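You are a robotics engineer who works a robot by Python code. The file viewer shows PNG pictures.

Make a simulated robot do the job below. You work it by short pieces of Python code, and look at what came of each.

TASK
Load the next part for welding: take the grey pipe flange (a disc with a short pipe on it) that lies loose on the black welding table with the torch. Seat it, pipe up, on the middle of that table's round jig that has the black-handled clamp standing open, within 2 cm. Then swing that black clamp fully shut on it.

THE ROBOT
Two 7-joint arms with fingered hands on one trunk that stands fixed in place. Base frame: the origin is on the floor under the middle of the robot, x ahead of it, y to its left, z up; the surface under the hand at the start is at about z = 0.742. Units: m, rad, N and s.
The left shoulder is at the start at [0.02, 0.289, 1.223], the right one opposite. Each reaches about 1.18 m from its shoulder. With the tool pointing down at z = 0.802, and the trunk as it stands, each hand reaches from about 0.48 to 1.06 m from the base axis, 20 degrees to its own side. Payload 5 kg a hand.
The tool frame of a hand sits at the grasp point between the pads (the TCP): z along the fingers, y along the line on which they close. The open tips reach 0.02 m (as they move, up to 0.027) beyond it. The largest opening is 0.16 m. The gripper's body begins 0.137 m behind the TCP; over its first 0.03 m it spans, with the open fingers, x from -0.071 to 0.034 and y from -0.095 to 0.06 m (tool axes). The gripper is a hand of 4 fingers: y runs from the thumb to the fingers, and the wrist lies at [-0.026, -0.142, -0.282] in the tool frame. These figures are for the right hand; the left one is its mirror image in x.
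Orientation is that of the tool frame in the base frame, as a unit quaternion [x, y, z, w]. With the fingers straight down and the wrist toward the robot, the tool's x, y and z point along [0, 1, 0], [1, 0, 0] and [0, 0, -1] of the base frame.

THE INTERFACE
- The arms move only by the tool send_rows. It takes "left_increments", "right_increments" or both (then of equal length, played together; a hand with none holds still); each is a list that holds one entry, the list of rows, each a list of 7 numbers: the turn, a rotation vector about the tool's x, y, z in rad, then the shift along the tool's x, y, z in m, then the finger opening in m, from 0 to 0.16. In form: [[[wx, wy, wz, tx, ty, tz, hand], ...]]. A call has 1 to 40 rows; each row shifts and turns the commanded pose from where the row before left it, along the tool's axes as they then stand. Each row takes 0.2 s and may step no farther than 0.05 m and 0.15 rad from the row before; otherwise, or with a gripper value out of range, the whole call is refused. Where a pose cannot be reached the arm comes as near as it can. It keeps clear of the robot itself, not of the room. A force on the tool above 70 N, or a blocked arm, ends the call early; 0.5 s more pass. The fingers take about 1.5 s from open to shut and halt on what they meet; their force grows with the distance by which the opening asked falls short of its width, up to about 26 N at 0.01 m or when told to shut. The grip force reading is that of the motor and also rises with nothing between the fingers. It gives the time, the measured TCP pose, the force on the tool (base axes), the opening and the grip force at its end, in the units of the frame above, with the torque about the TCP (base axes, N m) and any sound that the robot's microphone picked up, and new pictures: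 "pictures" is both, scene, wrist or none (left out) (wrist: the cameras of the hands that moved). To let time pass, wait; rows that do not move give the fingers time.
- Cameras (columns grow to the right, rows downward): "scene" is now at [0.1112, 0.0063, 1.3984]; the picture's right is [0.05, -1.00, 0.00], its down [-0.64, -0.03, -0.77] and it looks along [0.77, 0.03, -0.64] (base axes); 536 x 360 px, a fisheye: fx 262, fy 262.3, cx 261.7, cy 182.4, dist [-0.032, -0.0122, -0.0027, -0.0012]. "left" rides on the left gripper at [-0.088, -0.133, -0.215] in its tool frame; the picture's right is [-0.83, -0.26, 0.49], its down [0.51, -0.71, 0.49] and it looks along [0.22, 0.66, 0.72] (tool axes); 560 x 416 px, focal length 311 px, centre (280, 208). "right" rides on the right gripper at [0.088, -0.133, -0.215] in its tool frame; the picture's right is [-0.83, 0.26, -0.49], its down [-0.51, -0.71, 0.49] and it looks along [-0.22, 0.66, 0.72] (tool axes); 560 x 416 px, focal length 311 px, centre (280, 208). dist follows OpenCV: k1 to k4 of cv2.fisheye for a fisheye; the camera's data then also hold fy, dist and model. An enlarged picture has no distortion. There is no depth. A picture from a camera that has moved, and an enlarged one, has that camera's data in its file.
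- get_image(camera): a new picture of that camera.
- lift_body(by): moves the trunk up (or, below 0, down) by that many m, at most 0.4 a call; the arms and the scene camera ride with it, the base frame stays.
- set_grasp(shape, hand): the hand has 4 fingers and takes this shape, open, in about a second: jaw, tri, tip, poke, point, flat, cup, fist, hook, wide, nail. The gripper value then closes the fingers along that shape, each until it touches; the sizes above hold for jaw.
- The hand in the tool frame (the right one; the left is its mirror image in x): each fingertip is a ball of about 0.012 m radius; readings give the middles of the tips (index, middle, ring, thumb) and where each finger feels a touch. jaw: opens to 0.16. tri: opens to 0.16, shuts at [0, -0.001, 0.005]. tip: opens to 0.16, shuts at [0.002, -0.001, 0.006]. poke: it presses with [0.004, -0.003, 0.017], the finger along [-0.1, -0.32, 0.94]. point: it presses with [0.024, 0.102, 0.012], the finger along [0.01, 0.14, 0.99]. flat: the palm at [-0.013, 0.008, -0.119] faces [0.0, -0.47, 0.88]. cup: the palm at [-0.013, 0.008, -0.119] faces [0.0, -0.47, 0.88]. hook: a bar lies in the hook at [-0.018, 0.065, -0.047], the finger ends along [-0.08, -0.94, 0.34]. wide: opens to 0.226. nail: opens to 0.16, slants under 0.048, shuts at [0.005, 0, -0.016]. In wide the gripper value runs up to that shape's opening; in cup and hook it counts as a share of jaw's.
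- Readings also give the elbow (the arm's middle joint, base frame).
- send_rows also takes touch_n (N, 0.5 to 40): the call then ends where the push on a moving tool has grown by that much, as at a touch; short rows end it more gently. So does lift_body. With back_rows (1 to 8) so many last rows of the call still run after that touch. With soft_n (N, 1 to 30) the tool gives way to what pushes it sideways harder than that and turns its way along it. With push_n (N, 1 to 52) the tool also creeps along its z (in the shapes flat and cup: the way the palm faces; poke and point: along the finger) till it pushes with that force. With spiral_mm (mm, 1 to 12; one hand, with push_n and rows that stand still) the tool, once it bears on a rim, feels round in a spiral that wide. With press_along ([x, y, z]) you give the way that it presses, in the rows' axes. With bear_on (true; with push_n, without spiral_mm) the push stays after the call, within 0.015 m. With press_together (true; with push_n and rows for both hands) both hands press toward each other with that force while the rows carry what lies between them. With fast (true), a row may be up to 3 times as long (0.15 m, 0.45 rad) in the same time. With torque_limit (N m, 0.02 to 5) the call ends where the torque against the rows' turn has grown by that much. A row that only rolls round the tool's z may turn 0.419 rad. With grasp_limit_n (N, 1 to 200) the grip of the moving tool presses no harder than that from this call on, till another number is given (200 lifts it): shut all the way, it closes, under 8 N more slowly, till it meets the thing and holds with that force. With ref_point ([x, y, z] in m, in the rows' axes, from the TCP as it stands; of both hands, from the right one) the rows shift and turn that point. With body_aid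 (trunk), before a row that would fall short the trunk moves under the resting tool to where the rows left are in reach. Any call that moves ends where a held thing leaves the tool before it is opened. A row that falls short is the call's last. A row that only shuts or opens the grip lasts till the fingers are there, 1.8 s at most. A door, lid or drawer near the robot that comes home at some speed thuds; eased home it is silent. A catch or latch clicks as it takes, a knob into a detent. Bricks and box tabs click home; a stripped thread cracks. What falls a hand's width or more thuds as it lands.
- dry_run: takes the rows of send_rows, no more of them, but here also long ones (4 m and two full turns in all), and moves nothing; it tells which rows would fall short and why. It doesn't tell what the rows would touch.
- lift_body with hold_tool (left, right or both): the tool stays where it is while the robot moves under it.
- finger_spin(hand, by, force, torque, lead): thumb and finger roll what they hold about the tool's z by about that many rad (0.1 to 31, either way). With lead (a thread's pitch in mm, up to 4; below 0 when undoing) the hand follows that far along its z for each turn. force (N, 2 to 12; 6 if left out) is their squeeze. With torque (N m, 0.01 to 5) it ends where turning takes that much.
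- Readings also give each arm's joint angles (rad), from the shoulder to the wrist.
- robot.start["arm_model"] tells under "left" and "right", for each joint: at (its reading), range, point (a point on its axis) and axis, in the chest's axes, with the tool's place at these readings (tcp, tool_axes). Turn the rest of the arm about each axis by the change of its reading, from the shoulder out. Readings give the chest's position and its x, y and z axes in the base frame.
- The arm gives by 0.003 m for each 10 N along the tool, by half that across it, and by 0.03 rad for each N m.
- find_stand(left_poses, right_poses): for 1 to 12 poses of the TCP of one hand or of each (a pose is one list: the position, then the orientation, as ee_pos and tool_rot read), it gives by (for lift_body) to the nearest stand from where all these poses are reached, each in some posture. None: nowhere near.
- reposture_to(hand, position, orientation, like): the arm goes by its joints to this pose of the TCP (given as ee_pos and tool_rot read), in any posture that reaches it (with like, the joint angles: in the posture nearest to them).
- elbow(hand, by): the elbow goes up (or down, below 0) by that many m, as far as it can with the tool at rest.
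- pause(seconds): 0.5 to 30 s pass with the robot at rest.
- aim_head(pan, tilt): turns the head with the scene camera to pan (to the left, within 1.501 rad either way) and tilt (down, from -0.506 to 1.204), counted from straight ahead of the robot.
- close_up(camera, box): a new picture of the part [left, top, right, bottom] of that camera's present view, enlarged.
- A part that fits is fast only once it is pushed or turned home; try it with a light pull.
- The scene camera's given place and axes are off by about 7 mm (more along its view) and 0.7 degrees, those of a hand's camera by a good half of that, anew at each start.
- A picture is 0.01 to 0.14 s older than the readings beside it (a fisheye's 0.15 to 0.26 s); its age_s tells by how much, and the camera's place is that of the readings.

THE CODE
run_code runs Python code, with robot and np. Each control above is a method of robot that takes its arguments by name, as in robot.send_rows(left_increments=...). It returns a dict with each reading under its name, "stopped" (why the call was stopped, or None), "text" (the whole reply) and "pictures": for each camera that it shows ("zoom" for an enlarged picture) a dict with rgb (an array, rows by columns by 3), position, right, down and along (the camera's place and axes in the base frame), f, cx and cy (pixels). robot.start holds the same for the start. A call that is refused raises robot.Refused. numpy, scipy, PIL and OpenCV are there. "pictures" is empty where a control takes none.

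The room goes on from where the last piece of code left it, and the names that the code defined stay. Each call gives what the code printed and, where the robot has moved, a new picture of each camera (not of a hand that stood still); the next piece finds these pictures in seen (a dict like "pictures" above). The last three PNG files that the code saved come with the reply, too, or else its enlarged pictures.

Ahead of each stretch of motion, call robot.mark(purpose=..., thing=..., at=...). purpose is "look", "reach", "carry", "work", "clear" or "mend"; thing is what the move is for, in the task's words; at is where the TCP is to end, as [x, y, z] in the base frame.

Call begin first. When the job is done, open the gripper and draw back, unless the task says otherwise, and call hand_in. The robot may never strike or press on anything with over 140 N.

Request:
begin()

```text
The code runs in /workdir/runs/start0.
clock: 0.0
left_ee_pos: [0.7236, 0.4108, 1.0651]
left_tool_rot: [0.707, 0.707, -0.002, 0.0]
left_ft_force: [0.2, -0.3, -0.1]
left_wrist_torque: [0.0, -0.05, 0.0]
left_opening: 0.1595
left_finger_force: 0.1
left_shape: jaw
left_fingertips: [[-0.0111, 0.0907, 0.0055], [0.0195, 0.0919, 0.0057], [0.0475, 0.0927, -0.0002], [0.0002, -0.0925, 0.0034]]
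left_joint angles: [2.695, 0.271, -0.105, 1.815, -0.134, -0.211, -0.157]
left_elbow: [0.2384, 0.4113, 1.5985]
right_ee_pos: [0.6388, -0.2061, 1.0869]
right_tool_rot: [0.707, 0.707, -0.001, 0.0]
right_ft_force: [-0.7, -0.3, -1.3]
right_wrist_torque: [0.0, -0.01, -0.02]
right_opening: 0.1595
right_finger_force: 0.1
right_shape: jaw
right_fingertips: [[0.011, 0.0909, 0.0057], [-0.019, 0.092, 0.0066], [-0.048, 0.093, 0.0007], [0.0004, -0.0925, 0.0032]]
right_joint angles: [2.873, -0.11, 0.059, 2.087, 0.143, -0.131, -0.017]
right_elbow: [0.1713, -0.2378, 1.6423]
trunk travel left (down, up): [-0.225, 0.465]
chest position: [0.0092, 0.0009, 1.2218]
chest axes: [[1.0, 0.0, -0.0068], [0.0, 1.0, -0.0015], [0.0068, 0.0015, 1.0]]
head pan, tilt: [0.045, 0.691]
at 0 s; pictures: scene, right, left
```

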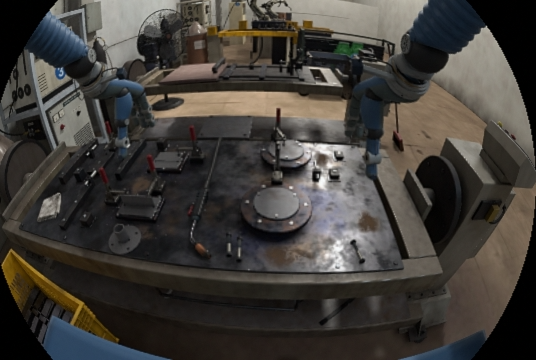

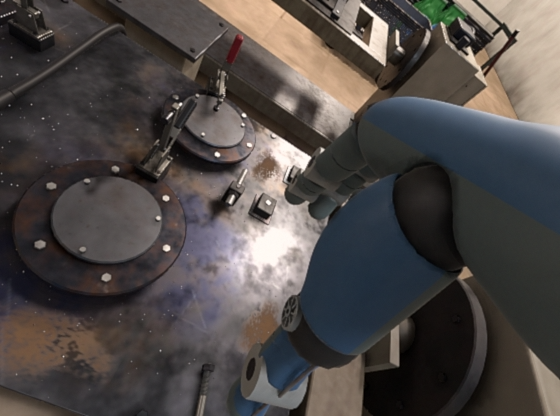

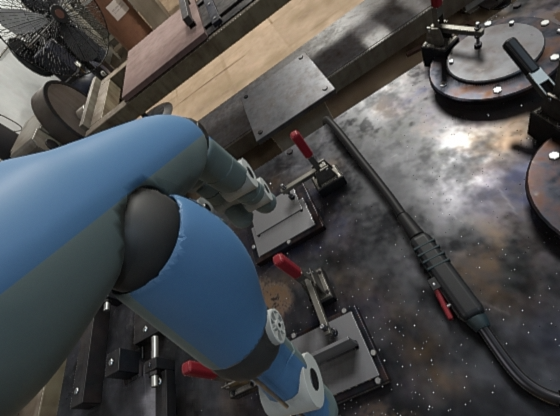

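```python
print(robot.start.keys())
for k,v in robot.start['pictures'].items():
    print(k,{a:b for a,b in v.items() if a!='rgb'})
print(robot.start['arm_model'])
a=robot.close_up(camera='scene',box=[90,200,170,270])
b=robot.close_up(camera='scene',box=[225,100,335,250])
c=robot.close_up(camera='right',box=[100,70,230,210])
print(a['text'])
for r in (a,b,c): print({k:v for k,v in r['pictures']['zoom'].items() if k!='rgb'}, r['pictures']['zoom']['rgb'].shape)
```

```text
dict_keys(['stopped', 'text', 'clock', 'left_ee_pos', 'left_tool_rot', 'left_ft_force', 'left_wrist_torque', 'left_opening', 'left_finger_force', 'left_shape', 'left_fingertips', 'left_joint angles', 'left_elbow', 'right_ee_pos', 'right_tool_rot', 'right_ft_force', 'right_wrist_torque', 'right_opening', 'right_finger_force', 'right_shape', 'right_fingertips', 'right_joint angles', 'right_elbow', 'trunk travel left (down, up)', 'chest position', 'chest axes', 'head pan, tilt', 'pictures', 'arm_model'])
scene {'position': array([0.1112, 0.0063, 1.3984]), 'right': array([ 0.0455, -0.999 ,  0.0012]), 'down': array([-0.6416, -0.0301, -0.7664]), 'along': array([ 0.7657,  0.0341, -0.6423]), 'f': 262.0, 'cx': 261.7, 'cy': 182.4, 'fy': 262.3, 'dist': array([-0.032 , -0.0122, -0.0027, -0.0012]), 'model': 'fisheye', 'age_s': 0.192}
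right {'position': array([ 0.5073, -0.1186,  1.3037]), 'right': array([ 0.2581, -0.834 ,  0.4876]), 'down': array([-0.7096, -0.5062, -0.4903]), 'along': array([ 0.6557, -0.2194, -0.7225]), 'f': 311.2, 'cx': 280.0, 'cy': 208.0, 'age_s': 0.112}
left {'position': array([0.5895, 0.3232, 1.2802]), 'right': array([-0.2585, -0.8354, -0.485 ]), 'down': array([-0.7101,  0.5048, -0.4909]), 'along': array([ 0.6549,  0.2175, -0.7237]), 'f': 311.2, 'cx': 280.0, 'cy': 208.0, 'age_s': 0.099}
{'left': {'at': [2.69461, 0.27105, -0.10507, 1.81514, -0.13404, -0.21153, -0.15795], 'range': [[-1.15192, 2.96706], [-0.40143, 2.56563], [-2.56563, 2.56563], [0.03491, 2.51327], [-2.86234, 2.86234], [-2.00713, 2.00713], [-3.00197, 3.00197]], 'point': [[0.0117, 0.2064, 0.0013], [0.0117, 0.2873, 0.0014], [0.0668, 0.323, 0.1184], [0.2261, 0.4099, 0.3758], [0.348, 0.4242, 0.316], [0.5619, 0.4338, 0.1344], [0.5955, 0.4339, 0.0909]], 'axis': [[0.0, -1.0, -0.0015], [-0.9046, -0.0006, 0.4262], [-0.4106, -0.2664, -0.872], [-0.2083, 0.9585, -0.1947], [-0.7619, -0.0342, 0.6468], [0.1244, -0.9877, 0.0944], [-0.6115, -0.0014, 0.7912]], 'slides': [False, False, False, False, False, False, False], 'tcp': [0.7077, 0.4079, -0.1458], 'tool_axes': [[0.0, 1.0, 0.0018], [0.9999, 0.0, 0.0122], [0.0122, 0.0018, -0.9999]]}, 'right': {'at': [2.87368, -0.10943, 0.06021, 2.08759, 0.14312, -0.13142, -0.01815], 'range': [[-1.15192, 2.96706], [-0.40143, 2.56563], [-2.56563, 2.56563], [0.03491, 2.51327], [-2.86234, 2.86234], [-2.00713, 2.00713], [-3.00197, 3.00197]], 'point': [[0.0117, -0.2101, 0.0007], [0.0117, -0.2909, 0.0006], [0.0462, -0.2764, 0.1294], [0.1599, -0.2406, 0.421], [0.2779, -0.2365, 0.3523], [0.4772, -0.2367, 0.1547], [0.5108, -0.2367, 0.1112]], 'axis': [[0.0, -1.0, -0.0015], [0.9661, 0.0004, -0.2583], [0.2567,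 0.1077, 0.9605], [-0.0862, 0.9924, -0.0883], [0.7101, -0.0009, -0.7041], [-0.0143, -0.9998, -0.0131], [0.6117, 0.0016, -0.7911]], 'slides': [False, False, False, False, False, False, False], 'tcp': [0.6231, -0.2098, -0.1254], 'tool_axes': [[-0.0001, 1.0, 0.0019], [0.9999, 0.0001, 0.0124], [0.0124, 0.0019, -0.9999]]}}
4.38 times; it has an f, cx and cy of its own
{'position': array([0.1112, 0.0063, 1.3984]), 'right': array([ 0.0455, -0.999 ,  0.0012]), 'down': array([-0.6416, -0.0301, -0.7664]), 'along': array([ 0.7657,  0.0341, -0.6423]), 'f': 1147.4, 'cx': 957.3, 'cy': -16.6, 'age_s': 0.192} (536, 536, 3)
{'position': array([0.1112, 0.0063, 1.3984]), 'right': array([ 0.0455, -0.999 ,  0.0012]), 'down': array([-0.6416, -0.0301, -0.7664]), 'along': array([ 0.7657,  0.0341, -0.6423]), 'f': 880.4, 'cx': 200.6, 'cy': 296.1, 'age_s': 0.192} (536, 536, 3)
{'position': array([ 0.5073, -0.1186,  1.3037]), 'right': array([ 0.2581, -0.834 ,  0.4876]), 'down': array([-0.7096, -0.5062, -0.4903]), 'along': array([ 0.6557, -0.2194, -0.7225]), 'f': 924.8, 'cx': 621.7, 'cy': 410.1, 'age_s': 0.112} (416, 560, 3)
at 0 s; pictures: 002_zoom.png, 003_zoom.png, 004_zoom.png
```

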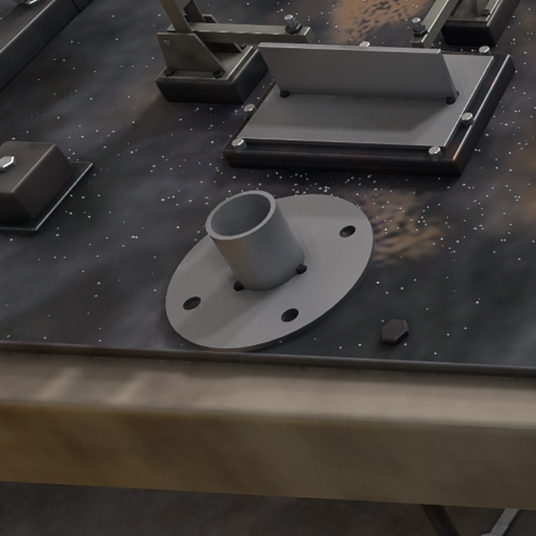

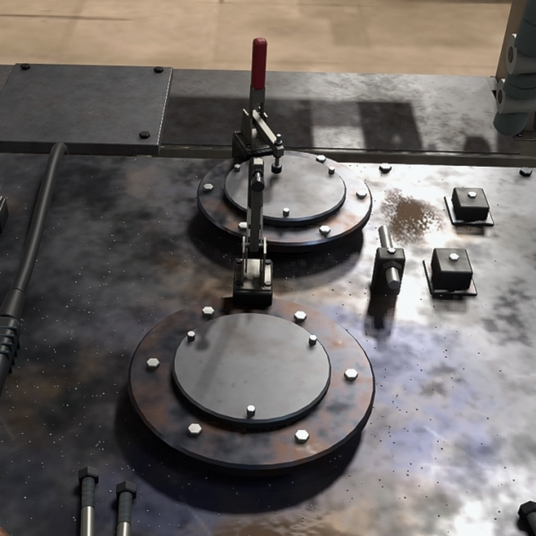

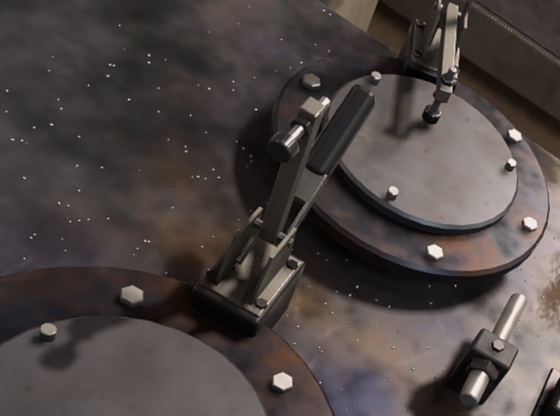

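```python
from PIL import Image
Z={}
def zoom(name,cam,box):
    r=robot.close_up(camera=cam,box=box); Z[name]=r['pictures']['zoom']; 
    print(name,{k:(np.round(v,4).tolist() if hasattr(v,'shape') else v) for k,v in Z[name].items() if k!='rgb'})
    return Z[name]
zoom('Lc','left',[470,20,560,160])
zoom('Rc','right',[125,85,215,190])
zoom('Sc','scene',[250,135,305,195])
```

```text
Lc {'position': [0.5895, 0.3232, 1.2802], 'right': [-0.2585, -0.8354, -0.485], 'down': [-0.7101, 0.5048, -0.4909], 'along': [0.6549, 0.2175, -0.7237], 'f': 924.8, 'cx': -272.0, 'cy': 558.6, 'age_s': 0.099}
Rc {'position': [0.5073, -0.1186, 1.3037], 'right': [0.2581, -0.834, 0.4876], 'down': [-0.7096, -0.5062, -0.4903], 'along': [0.6557, -0.2194, -0.7225], 'f': 1233.1, 'cx': 715.8, 'cy': 487.3, 'age_s': 0.112}
Sc {'position': [0.1112, 0.0063, 1.3984], 'right': [0.0455, -0.999, 0.0012], 'down': [-0.6416, -0.0301, -0.7664], 'along': [0.7657, 0.0341, -0.6423], 'f': 1999.5, 'cx': 144.2, 'cy': 404.2, 'age_s': 0.192}
at 0 s; pictures: 005_zoom.png, 006_zoom.png, 007_zoom.png
```

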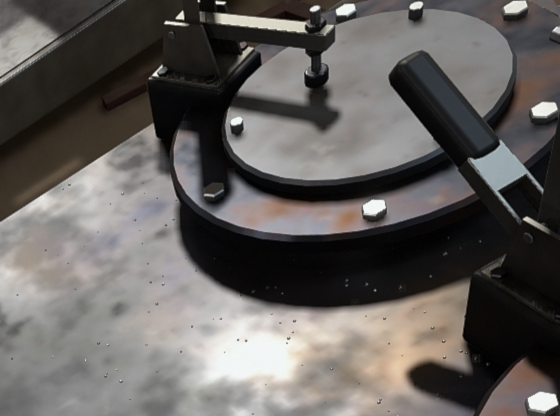

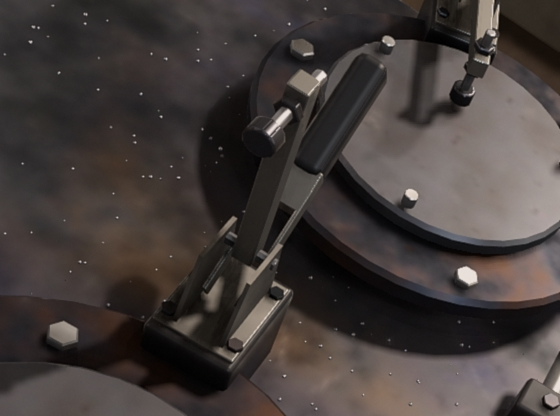

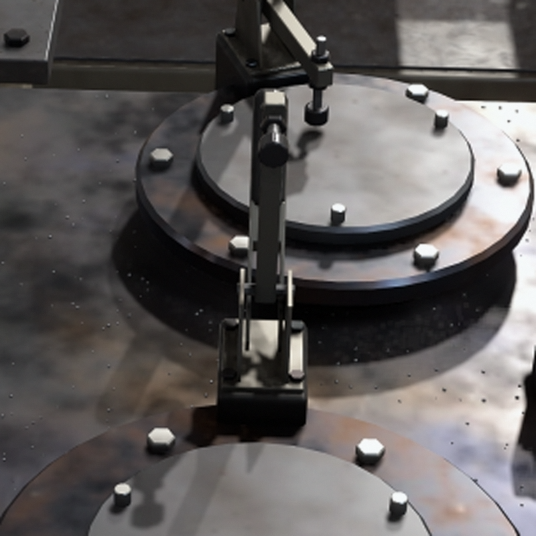

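```python
zoom('Rj','right',[5,150,195,305])
zoom('Sj','scene',[235,175,320,245])
zoom('Lo','left',[410,0,550,110])
```

```text
Rj {'position': [0.5073, -0.1186, 1.3037], 'right': [0.2581, -0.834, 0.4876], 'down': [-0.7096, -0.5062, -0.4903], 'along': [0.6557, -0.2194, -0.7225], 'f': 835.3, 'cx': 751.5, 'cy': 155.7, 'age_s': 0.112}
Sj {'position': [0.1112, 0.0063, 1.3984], 'right': [0.0455, -0.999, 0.0012], 'down': [-0.6416, -0.0301, -0.7664], 'along': [0.7657, 0.0341, -0.6423], 'f': 1595.2, 'cx': 166.7, 'cy': 92.6, 'age_s': 0.192}
Lo {'position': [0.5895, 0.3232, 1.2802], 'right': [-0.2585, -0.8354, -0.485], 'down': [-0.7101, 0.5048, -0.4909], 'along': [0.6549, 0.2175, -0.7237], 'f': 1177.0, 'cx': -476.4, 'cy': 786.6, 'age_s': 0.099}
at 0 s; pictures: 008_zoom.png, 009_zoom.png, 010_zoom.png
```

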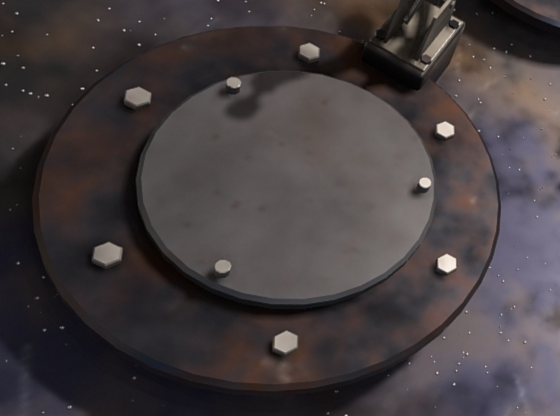

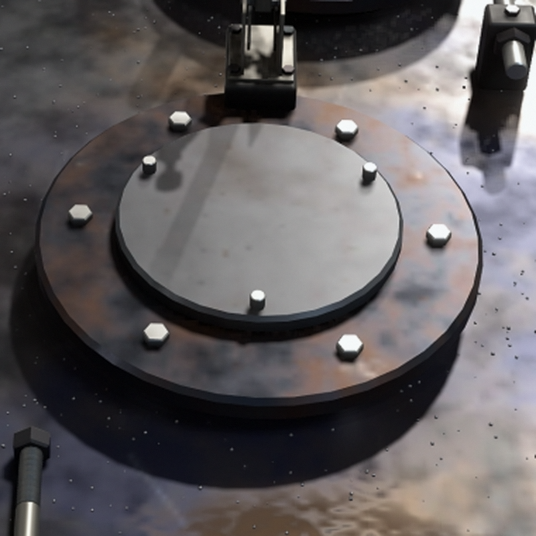

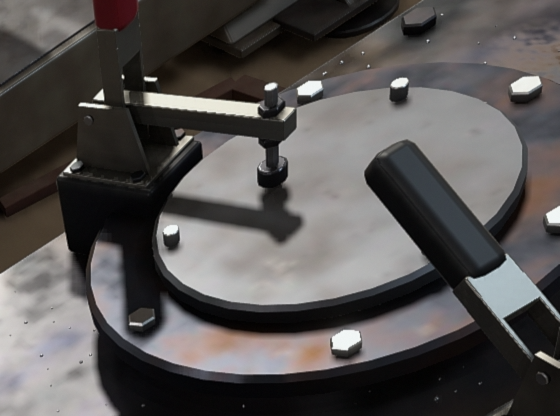

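```python
Z['Sf']=a['pictures']['zoom']; Z['Sw']=b['pictures']['zoom']; Z['Rw']=c['pictures']['zoom']
def ray(p,u,v):
    d=p['along']+p['right']*(u-p['cx'])/p['f']+p['down']*(v-p['cy'])/p['f']
    return np.array(p['position']),d/np.linalg.norm(d)
def tri(*obs):
    A=np.zeros((3,3));B=np.zeros(3);R=[]
    for n,u,v in obs:
        o,d=ray(Z[n] if isinstance(n,str) else n,u,v);M=np.eye(3)-np.outer(d,d);A+=M;B+=M@o;R.append((o,M))
    x=np.linalg.solve(A,B)
    return np.round(x,4),[round(float(np.linalg.norm(M@(x-o))),4) for o,M in R]
def onz(n,u,v,z):
    o,d=ray(Z[n] if isinstance(n,str) else n,u,v);return np.round(o+d*(z-o[2])/d[2],4)
def proj(n,X):
    p=Z[n] if isinstance(n,str) else n
    d=np.array(X)-p['position'];w=d@p['along']
    return np.array([p['cx']+p['f']*(d@p['right'])/w,p['cy']+p['f']*(d@p['down'])/w])
print('pins')
print(tri(('Rj',233,83),('Sj',149,161)))
print(tri(('Rj',425,183),('Sj',370,168)))
print(tri(('Rj',223,267),('Sj',258,296)))
print('bolts')
for r,s in [((309,49),(179,118)),((445,129),(346,127)),((446,262),(439,232)),((286,341),(349,343)),((107,253),(155,332)),((137,96),(79,212))]:
    print(tri(('Rj',*r),('Sj',*s)))
print('far jig pins')
print(tri(('Rc',386,42),('Sc',226,110),('Lo',171,232)))
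print(tri(('Rc',410,195),('Sc',338,210)))
print(tri(('Sc',441,116),('Lo',400,85)))
print('far pad',tri(('Rc',461,93),('Sc',317,115),('Lo',272,173)))
print('handle tip',tri(('Rc',371,62),('Lo',390,157)))
print('handle base',tri(('Rc',311,168),('Lo',481,272)))
print('pad',tri(('Rc',260,139),('Sc',273,152)))
print('arm end',tri(('Rc',305,80),('Sc',274,97)))
print('base bolt',tri(('Rc',235,344),('Sc',296,375)),tri(('Rc',276,293),('Sc',297,327)),tri(('Rc',168,308),('Sc',229,373)))
for z in (0.742,0.75,0.76):
  print(z,[onz('Sf',*p,z) for p in [(192,303),(290,315),(347,231),(165,300),(373,230),(230,348),(310,195)]])
```

```text
pins
(array([0.7979, 0.0547, 0.7789]), [0.0102, 0.0102])
(array([ 0.8106, -0.0746,  0.7644]), [0.0092, 0.0092])
(array([ 0.6952, -0.0097,  0.7748]), [0.0079, 0.0079])
bolts
(array([0.8587, 0.0405, 0.7612]), [0.0116, 0.0116])
(array([ 0.8665, -0.0633,  0.7486]), [0.0103, 0.0103])
(array([ 0.7756, -0.1141,  0.7467]), [0.0086, 0.0086])
(array([ 0.6803, -0.059 ,  0.7556]), [0.0071, 0.0071])
(array([0.6776, 0.0441, 0.7641]), [0.0081, 0.0081])
(array([0.7658, 0.0927, 0.767 ]), [0.0099, 0.0099])
far jig pins
(array([1.1374, 0.0124, 0.7847]), [0.0145, 0.0168, 0.0035])
(array([ 1.0524, -0.0508,  0.7684]), [0.0141, 0.0141])
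(array([ 1.1564, -0.1285,  0.764 ]), [0.0074, 0.0074])
far pad (array([ 1.1329, -0.0411,  0.7861]), [0.0153, 0.0172, 0.0032])
handle tip (array([ 1.0059, -0.0041,  0.8828]), [0.0044, 0.0044])
handle base (array([ 0.9571, -0.0068,  0.8472]), [0.0044, 0.0044])
pad (array([ 0.8852, -0.0098,  0.9118]), [0.0118, 0.0118])
arm end (array([ 0.9168, -0.01  ,  0.9226]), [0.0125, 0.0125])
base bolt (array([ 0.8948, -0.0262,  0.7723]), [0.0112, 0.0112]) (array([ 0.9351, -0.0268,  0.7727]), [0.0122, 0.0122]) (array([0.8882, 0.0072, 0.7783]), [0.0115, 0.0115])
0.742 [array([0.5378, 0.5366, 0.742 ]), array([0.5317, 0.4667, 0.742 ]), array([0.6009, 0.4602, 0.742 ]), array([0.5392, 0.556 , 0.742 ]), array([0.6026, 0.4422, 0.742 ]), array([0.5058, 0.4933, 0.742 ]), array([0.6315, 0.5019, 0.742 ])]
0.75 [array([0.5326, 0.5301, 0.75  ]), array([0.5266, 0.4611, 0.75  ]), array([0.5949, 0.4547, 0.75  ]), array([0.534 , 0.5493, 0.75  ]), array([0.5966, 0.4369, 0.75  ]), array([0.501 , 0.4874, 0.75  ]), array([0.6252, 0.4958, 0.75  ])]
0.76 [array([0.5261, 0.5221, 0.76  ]), array([0.5202, 0.4541, 0.76  ]), array([0.5875, 0.4478, 0.76  ]), array([0.5275, 0.5409, 0.76  ]), array([0.5891, 0.4303, 0.76  ]), array([0.495 , 0.4799, 0.76  ]), array([0.6172, 0.4883, 0.76  ])]
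at 0 s; pictures: none, as the robot has not moved
```

```python
import cv2
def tiles(cam,x0,y0,x1,y1,w,h):
    out=[]
    for y in range(y0,y1-h//3,int(h*0.85)):
        for x in range(x0,x1-w//3,int(w*0.85)):
            W,H=(536,360) if cam=='scene' else (560,416)
            xx=min(x,W-w);yy=min(y,H-h)
            out.append(robot.close_up(camera=cam,box=[xx,yy,xx+w,yy+h])['pictures']['zoom'])
    return out
T={}
T['scene']=tiles('scene',60,130,400,275,70,70)
T['right']=tiles('right',0,20,330,416,140,104)
T['left']=tiles('left',240,0,560,416,140,104)
print({k:len(v) for k,v in T.items()})
def topdown(ps,z,xr=(0.45,1.25),yr=(-0.4,0.7),res=0.001):
    xs=np.arange(xr[1],xr[0],-res);ys=np.arange(yr[1],yr[0],-res)
    X,Y=np.meshgrid(xs,ys,indexing='ij');P=np.stack([X,Y,np.full_like(X,z)],-1)
    out=np.zeros(X.shape+(3,),np.uint8);best=np.zeros(X.shape)
    for p in ps:
        d=P-p['position'];w=d@p['along'];u=p['cx']+p['f']*(d@p['right'])/w;v=p['cy']+p['f']*(d@p['down'])/w
        H,W=p['rgb'].shape[:2]
        m=np.minimum(np.minimum(u,W-1-u),np.minimum(v,H-1-v));m[w<=0]=-1
        im=cv2.remap(p['rgb'],u.astype(np.float32),v.astype(np.float32),cv2.INTER_LINEAR)
        s=(m>best)&(im.sum(-1)>0);out[s]=im[s];best[s]=m[s]
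    return out
TD={k:topdown(T[k],0.742) for k in T}
for k in TD: Image.fromarray(TD[k]).save(f'td_{k}.png')
```

```text
{'scene': 18, 'right': 15, 'left': 15}
at 0 s; pictures: td_scene.png, td_right.png, td_left.png
```

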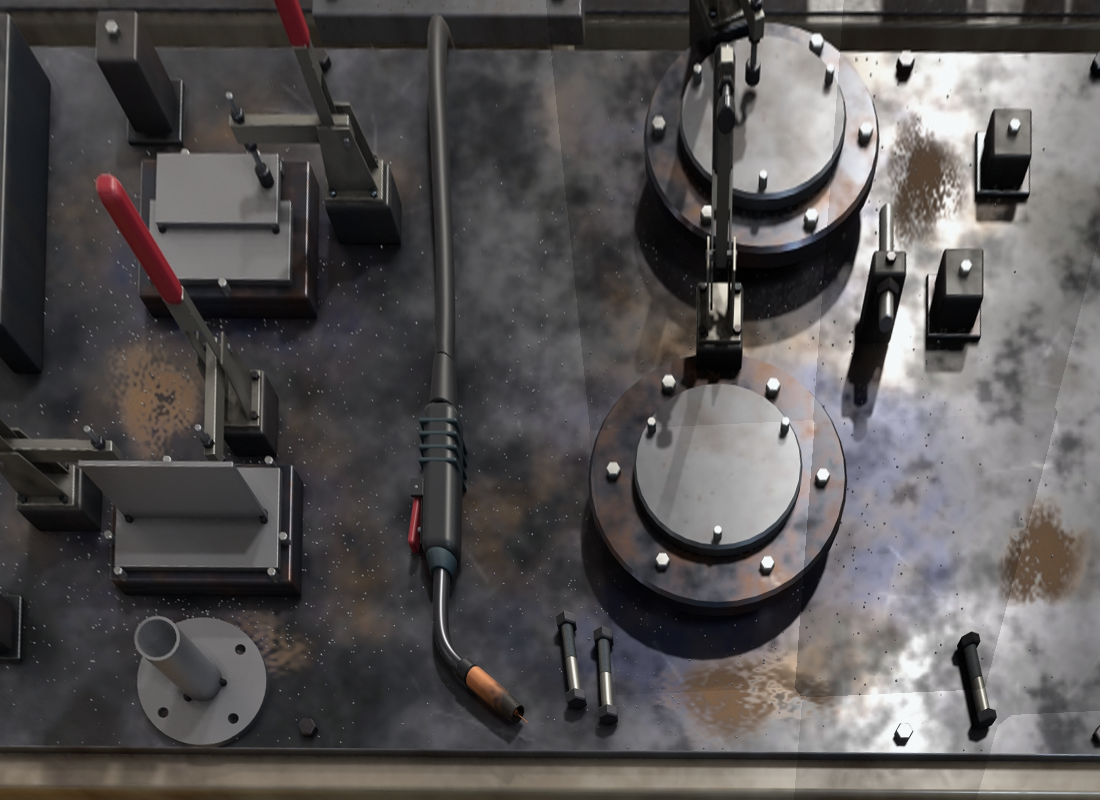

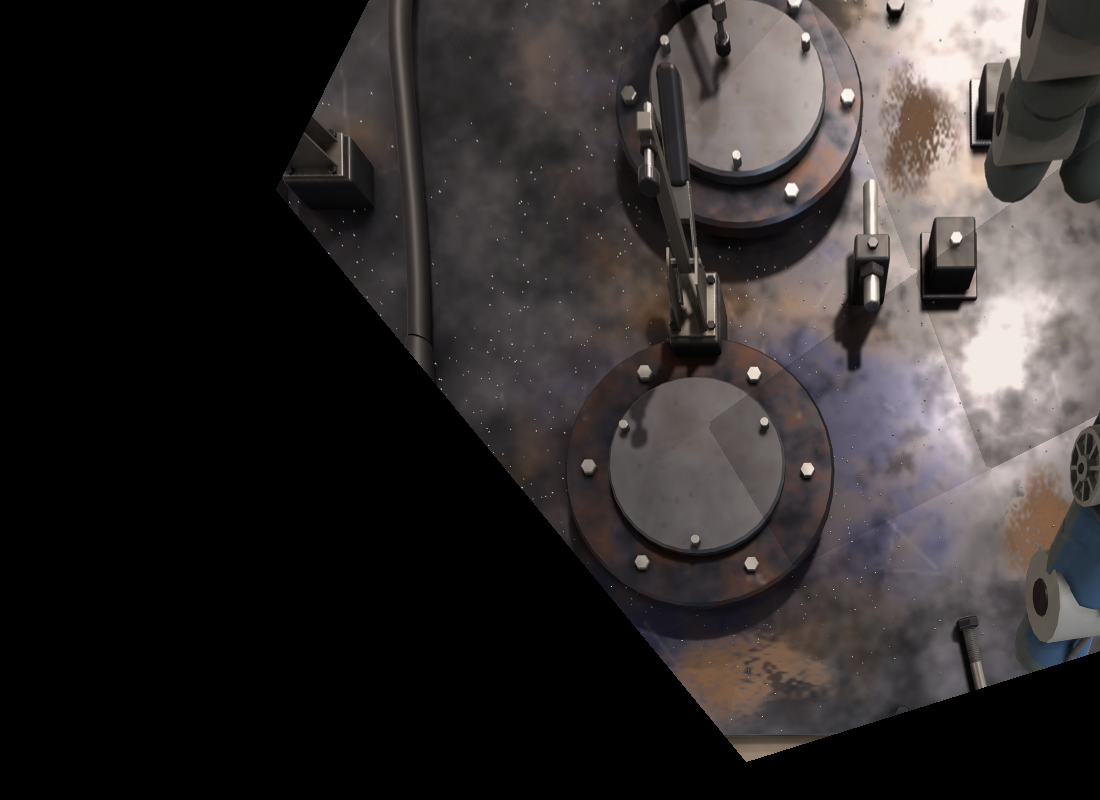

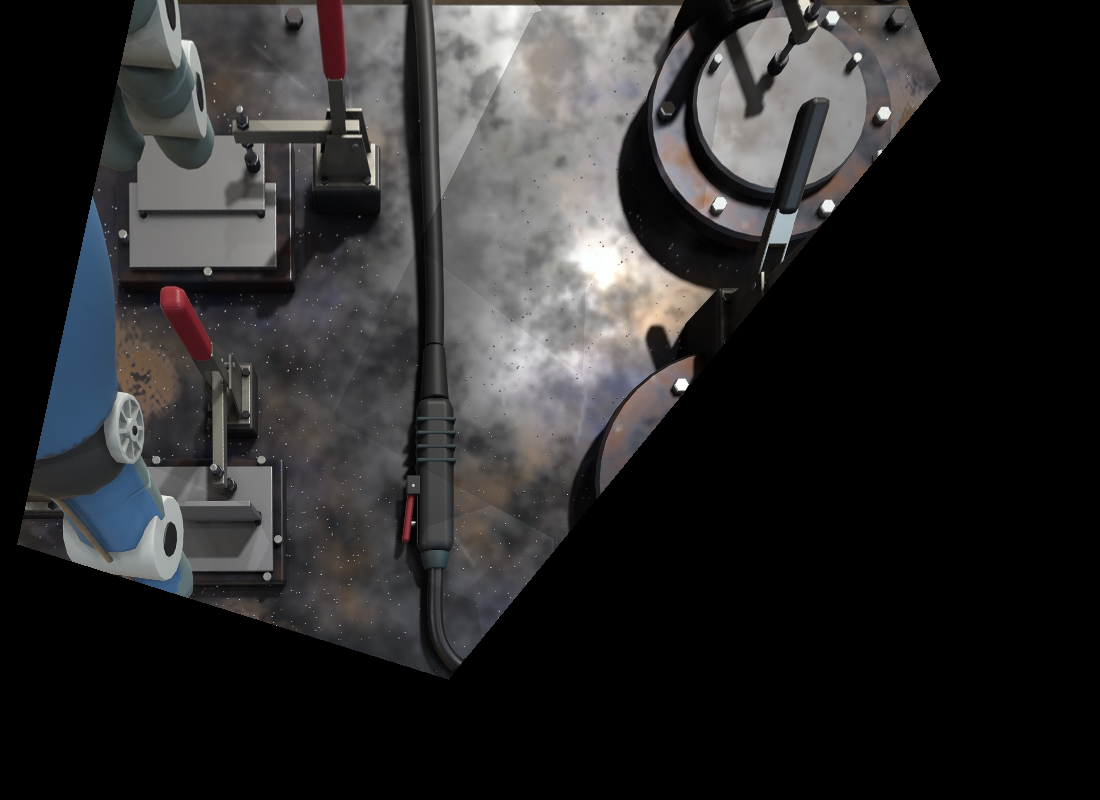

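```python
from scipy.optimize import least_squares
from scipy.spatial.transform import Rotation as Rot
def hp(im):
    g=np.log(cv2.cvtColor(im,cv2.COLOR_RGB2GRAY).astype(np.float32)+10)
    h=cv2.GaussianBlur(g,(0,0),1.0)-cv2.GaussianBlur(g,(0,0),6)
    return np.clip(h,-0.12,0.12)
def match(A,B,w=24,s=50,step=20,th=0.45):
    a_,b_=hp(A),hp(B);ma=cv2.erode((A.sum(-1)>0).astype(np.uint8),np.ones((2*w+9,2*w+9)));mb=cv2.erode((B.sum(-1)>0).astype(np.uint8),np.ones((2*w+9,2*w+9)))
    out=[]
    for i in range(w+2,A.shape[0]-w-2,step):
        for j in range(w+2,A.shape[1]-w-2,step):
            if not ma[i,j]: continue
            i0,j0=max(0,i-w-s),max(0,j-w-s)
            r=cv2.matchTemplate(b_[i0:i+w+s+1,j0:j+w+s+1],a_[i-w:i+w+1,j-w:j+w+1],cv2.TM_CCOEFF_NORMED)
            _,mx,_,(x,y)=cv2.minMaxLoc(r)
            if mx<th or x<1 or y<1 or x>=r.shape[1]-1 or y>=r.shape[0]-1: continue
            dx=0.5*(r[y,x-1]-r[y,x+1])/(r[y,x-1]-2*r[y,x]+r[y,x+1]);dy=0.5*(r[y-1,x]-r[y+1,x])/(r[y-1,x]-2*r[y,x]+r[y+1,x])
            ii,jj=i0+y+w+dy,j0+x+w+dx
            if mb[int(ii),int(jj)]: out.append((i,j,ii,jj,mx))
    return np.array(out)
M={}
for p,q in [('scene','right'),('scene','left'),('right','left')]:
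    m=match(TD[p],TD[q])
    H,inl=cv2.findHomography(m[:,:2],m[:,2:4],cv2.RANSAC,1.2)
    M[p,q]=m[inl.ravel()>0];print(p,q,len(m),inl.sum())
    im=TD[p].copy()
    for r in m: cv2.line(im,(int(r[1]),int(r[0])),(int(r[3]),int(r[2])),(255,0,0),1)
    for r in M[p,q]: cv2.line(im,(int(r[1]),int(r[0])),(int(r[3]),int(r[2])),(0,255,0),1)
    Image.fromarray(im).save(f'm_{p}_{q}.png')
```

```text
scene right 615 190
scene left 462 123
right left 164 11
at 0 s; pictures: m_scene_right.png, m_scene_left.png, m_right_left.png
```

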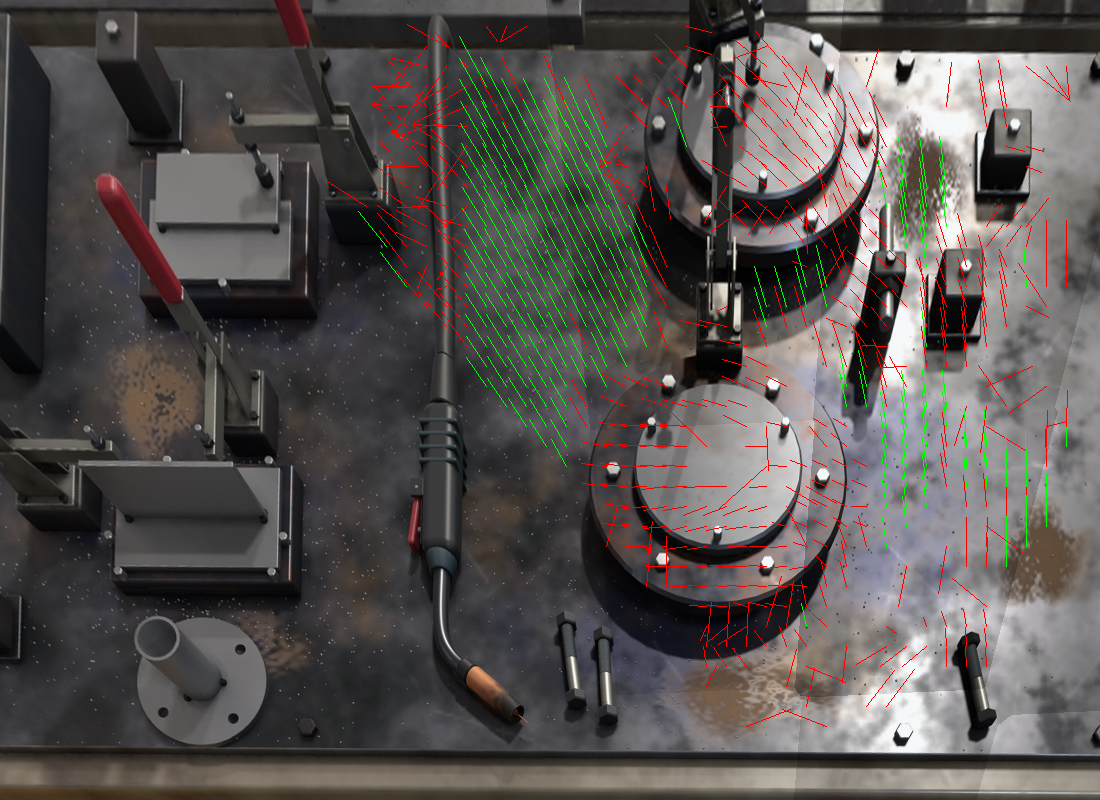

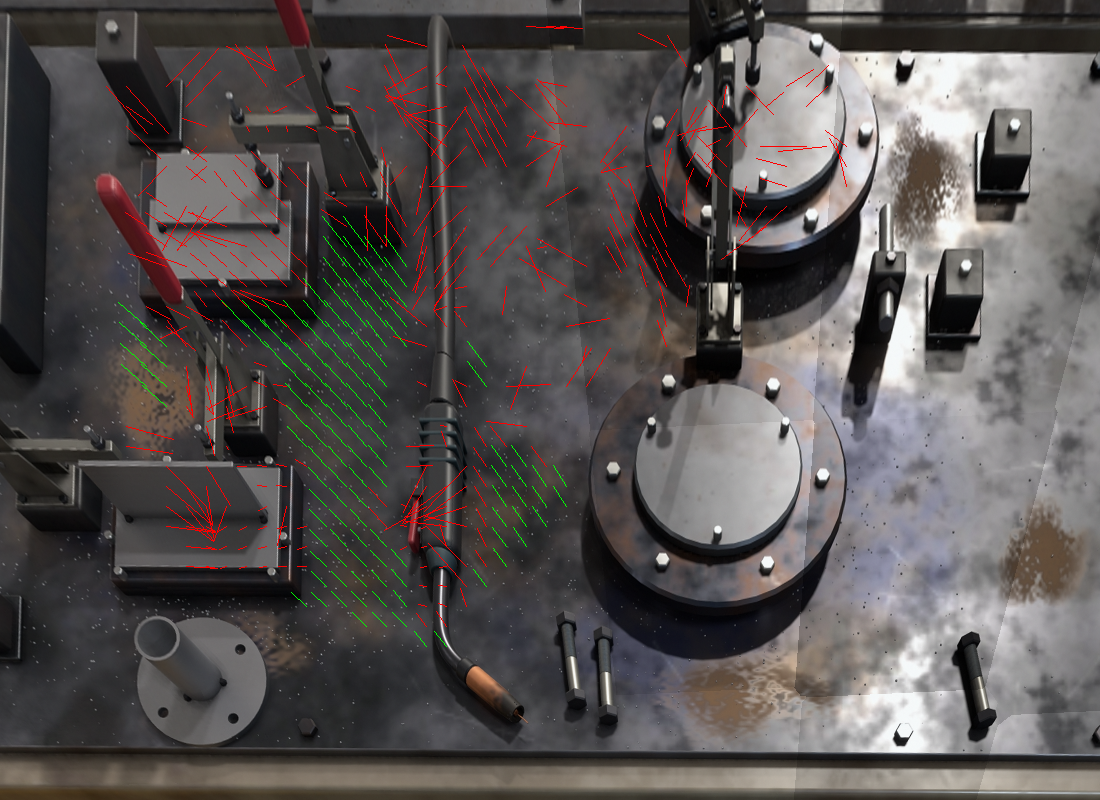

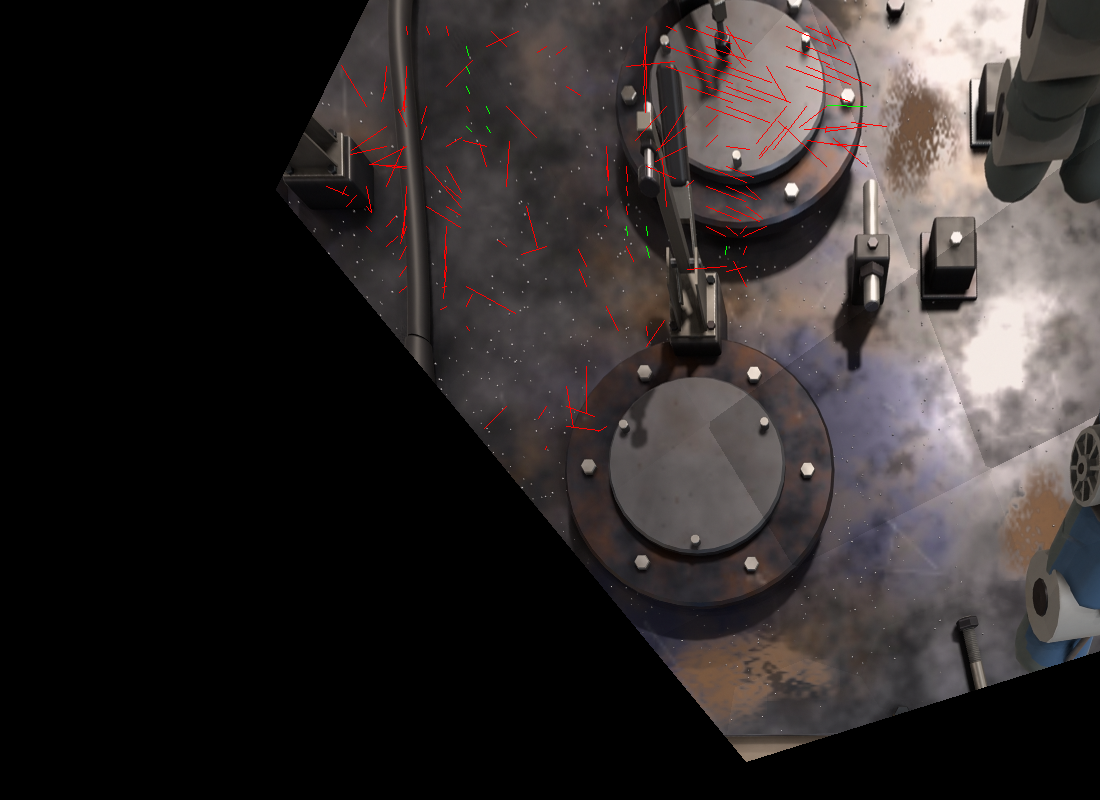

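```python
cams=['scene','right','left']
C0={k:robot.start['pictures'][k] for k in cams}
def Rm(p): return np.stack([p['right'],p['down'],p['along']],1)
def camof(p):
    return p.get('cam') or min(cams,key=lambda k:np.linalg.norm(C0[k]['position']-p['position']))
for n in Z: Z[n]['cam']=camof(Z[n])
for k in T:
    for p in T[k]: p['cam']=k
# observation = (cam, position, R, direction in cam axes)
def obs_px(n,u,v):
    p=Z[n] if isinstance(n,str) else n
    return (p['cam'],np.array(p['position']),Rm(p),np.array([(u-p['cx'])/p['f'],(v-p['cy'])/p['f'],1]))
def obs_td(cam,i,j,p=None,z=0.742):
    p=p or C0[cam];X=np.array([1.25-i*.001,0.7-j*.001,z]);d=np.linalg.solve(Rm(p),X-p['position'])
    return (cam,np.array(p['position']),Rm(p),d/d[2])
plane=[]
for (p,q) in [('scene','right'),('scene','left')]:
    for r in M[p,q][::2]: plane.append([obs_td(p,r[0],r[1]),obs_td(q,r[2],r[3])])
free=[[obs_px(*o) for o in f] for f in [
 [('Rj',233,83),('Sj',149,161)],[('Rj',425,183),('Sj',370,168)],[('Rj',223,267),('Sj',258,296)],
 [('Rj',309,49),('Sj',179,118),('Lc',541,401)],[('Rj',445,129),('Sj',346,127)],[('Rj',446,262),('Sj',439,232)],[('Rj',286,341),('Sj',349,343)],[('Rj',107,253),('Sj',155,332)],[('Rj',137,96),('Sj',79,212)],
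 [('Rc',386,42),('Sc',226,110),('Lo',171,232)],[('Rc',410,195),('Sc',338,210)],[('Sc',441,116),('Lo',400,85),('Rw',511,162)],
 [('Rc',301,46),('Sc',161,155),('Lo',141,316)],[('Rc',465,274),('Sc',426,251),('Lc',544,108)],[('Rw',530,222),('Sc',509,171),('Lo',526,86)],[('Rw',514,133),('Sc',417,90),('Lo',311,88)],
 [('Rc',260,139),('Sc',273,152)]]]
def wray(o,x):
    k=cams.index(o[0]);dr=Rot.from_rotvec(x[6*k:6*k+3]).as_matrix();dp=x[6*k+3:6*k+6]
    d=o[2]@dr@o[3];return o[1]+o[2]@dp,d/np.linalg.norm(d)
def tri_o(os,x):
    A=np.zeros((3,3));B=np.zeros(3);L=[]
    for o in os:
        p,d=wray(o,x);m=np.eye(3)-np.outer(d,d);A+=m;B+=m@p;L.append((p,m))
    X=np.linalg.solve(A,B);return X,np.concatenate([m@(X-p) for p,m in L])
def res(x,zs=0.05):
    r=[]
    for os in plane:
        P=[]
        for o in os:
            p,d=wray(o,x);P.append((p+d*(x[18]-p[2])/d[2])[:2])
        r.append((P[0]-P[1])/0.001)
    for os in free: r.append(tri_o(os,x)[1]/0.0005)
    sg=np.array([.007]*3+[.004,.004,.007]+([.004]*3+[.0025,.0025,.004])*2)
    r.append(x[:18]/sg);r.append([(x[18]-0.742)/zs])
    return np.concatenate(r)
x0=np.zeros(19);x0[18]=0.742
for zs in (0.05,0.002):
    s=least_squares(res,x0,args=(zs,),x_scale=0.003);X=s.x
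    print(zs,s.cost,np.round(X[:18].reshape(3,6),4),X[18])
    print(np.round(np.sqrt(np.diag(np.linalg.inv(s.jac.T@s.jac))),4))
    for os in free:
        P,e=tri_o(os,X);print(np.round(P,4),np.round(np.abs(e).max(),4))
```

```text
0.05 49.270023879673545 [[ 0.0198 -0.0124 -0.0077  0.0011 -0.0017 -0.0001]
 [-0.0011 -0.0019  0.0059 -0.0032  0.0023  0.0019]
 [-0.001   0.0021 -0.0019 -0.0009 -0.0029 -0.0028]] 0.749798529418221
[0.0014 0.0022 0.0017 0.002  0.0022 0.0034 0.002  0.0022 0.0021 0.0021
 0.0019 0.0027 0.0023 0.0027 0.0021 0.0023 0.0019 0.0029 0.0049]
[0.787  0.0562 0.8057] 0.0
[ 0.7891 -0.0681  0.8051] 0.0001
[ 0.6857 -0.007   0.8056] 0.0002
[0.8432 0.0423 0.7918] 0.0005
[ 0.8417 -0.0571  0.7905] 0.0001
[ 0.7542 -0.1051  0.7912] 0.0003
[ 0.6696 -0.0541  0.791 ] 0.0002
[0.6711 0.0452 0.7913] 0.0
[0.7579 0.0933 0.7916] 0.0
[1.123  0.0189 0.8058] 0.0002
[ 1.0225 -0.0442  0.8054] 0.0001
[ 1.1251 -0.1053  0.8055] 0.0004
[1.0942 0.0554 0.7923] 0.0004
[ 1.0056 -0.0915  0.7924] 0.0005
[ 1.0907 -0.143   0.7913] 0.0006
[ 1.1755 -0.0945  0.7935] 0.0005
[ 0.8715 -0.0058  0.9332] 0.0
0.002 50.37306657817336 [[ 0.0198 -0.0123 -0.0077  0.0017  0.0005 -0.0016]
 [-0.0012 -0.0016  0.0059 -0.0023  0.0033  0.004 ]
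 [-0.0009  0.0018 -0.0018 -0.0022 -0.0022  0.    ]] 0.7431333044951587
[0.0014 0.0022 0.0017 0.002  0.0016 0.0032 0.002  0.0022 0.0021 0.002
 0.0018 0.0022 0.0023 0.0027 0.0021 0.0021 0.0019 0.0021 0.0019]
[0.7906 0.0559 0.7996] 0.0
[ 0.7927 -0.0695  0.799 ] 0.0001
[ 0.6884 -0.0078  0.7995] 0.0002
[0.8473 0.042  0.7855] 0.0005
[ 0.8458 -0.0584  0.7842] 0.0001
[ 0.7575 -0.1069  0.785 ] 0.0004
[ 0.6722 -0.0553  0.7847] 0.0002
[0.6737 0.0449 0.785 ] 0.0
[0.7612 0.0934 0.7854] 0.0
[1.1297 0.0183 0.7997] 0.0002
[ 1.0283 -0.0454  0.7992] 0.0001
[ 1.1319 -0.107   0.7993] 0.0004
[1.1007 0.0551 0.786 ] 0.0004
[ 1.0113 -0.0931  0.7861] 0.0005
[ 1.0972 -0.1451  0.7849] 0.0006
[ 1.1828 -0.0962  0.7872] 0.0005
[ 0.8758 -0.0066  0.9282] 0.0
at 0 s; pictures: none, as the robot has not moved
```

```python
def fix(p,cam=None):
    cam=cam or p['cam'];k=cams.index(cam);R=Rm(p);q=dict(p);q['cam']=cam
    R2=R@Rot.from_rotvec(X[6*k:6*k+3]).as_matrix()
    q['position']=np.array(p['position'])+R@X[6*k+3:6*k+6];q['right'],q['down'],q['along']=R2.T
    return q
F={n:fix(Z[n]) for n in Z}
def t3(*obs): return tri(*[(F[n],u,v) for n,u,v in obs])
def zf(name,cam,box):
    r=robot.close_up(camera=cam,box=box); Z[name]=r['pictures']['zoom'];Z[name]['cam']=cam;F[name]=fix(Z[name]);return F[name]
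def big(name,s=2,fn=None,pts=None,crop=None):
    im=F[name]['rgb'];im=(255*(im/255.)**0.7).astype(np.uint8);im=cv2.resize(im,None,fx=s,fy=s,interpolation=cv2.INTER_CUBIC)
    if pts is not None:
        for P in pts:
            u,v=proj(F[name],P);cv2.circle(im,(int(round((u+.5)*s-.5)),int(round((v+.5)*s-.5))),1,(255,0,0),-1)
    Image.fromarray(im).save(fn or name+'.png')
zf('Sf2','scene',[100,215,150,260]);big('Sf2')
zf('Rc2','right',[130,130,200,185]);big('Rc2')
zf('Lc2','left',[490,30,560,125]);big('Lc2')
print('handle tip',t3(('Rc',371,62),('Lo',390,157)))
print('handle base',t3(('Rc',311,168),('Lo',481,272)))
print('pad',t3(('Rc',260,139),('Sc',273,152)))
print('arm end',t3(('Rc',305,80),('Sc',274,97)))
print('base bolt',t3(('Rc',235,344),('Sc',296,375)),t3(('Rc',276,293),('Sc',297,327)),t3(('Rc',168,308),('Sc',229,373)))
print('far pad',t3(('Rc',461,93),('Sc',317,115),('Lo',272,173)))
```

```text
handle tip (array([ 1.0076, -0.0052,  0.8805]), [0.0009, 0.0009])
handle base (array([ 0.9581, -0.0078,  0.8454]), [0.0011, 0.0011])
pad (array([ 0.8758, -0.0066,  0.9282]), [0.0, 0.0])
arm end (array([ 0.9093, -0.0064,  0.9369]), [0.0001, 0.0001])
base bolt (array([ 0.8771, -0.0228,  0.802 ]), [0.0001, 0.0001]) (array([ 0.9162, -0.0231,  0.8021]), [0.0002, 0.0002]) (array([0.8746, 0.0097, 0.8037]), [0.0, 0.0])
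far pad (array([ 1.1247, -0.0343,  0.8015]), [0.0005, 0.0005, 0.0001])
at 0 s; pictures: Sf2.png, Rc2.png, Lc2.png
```

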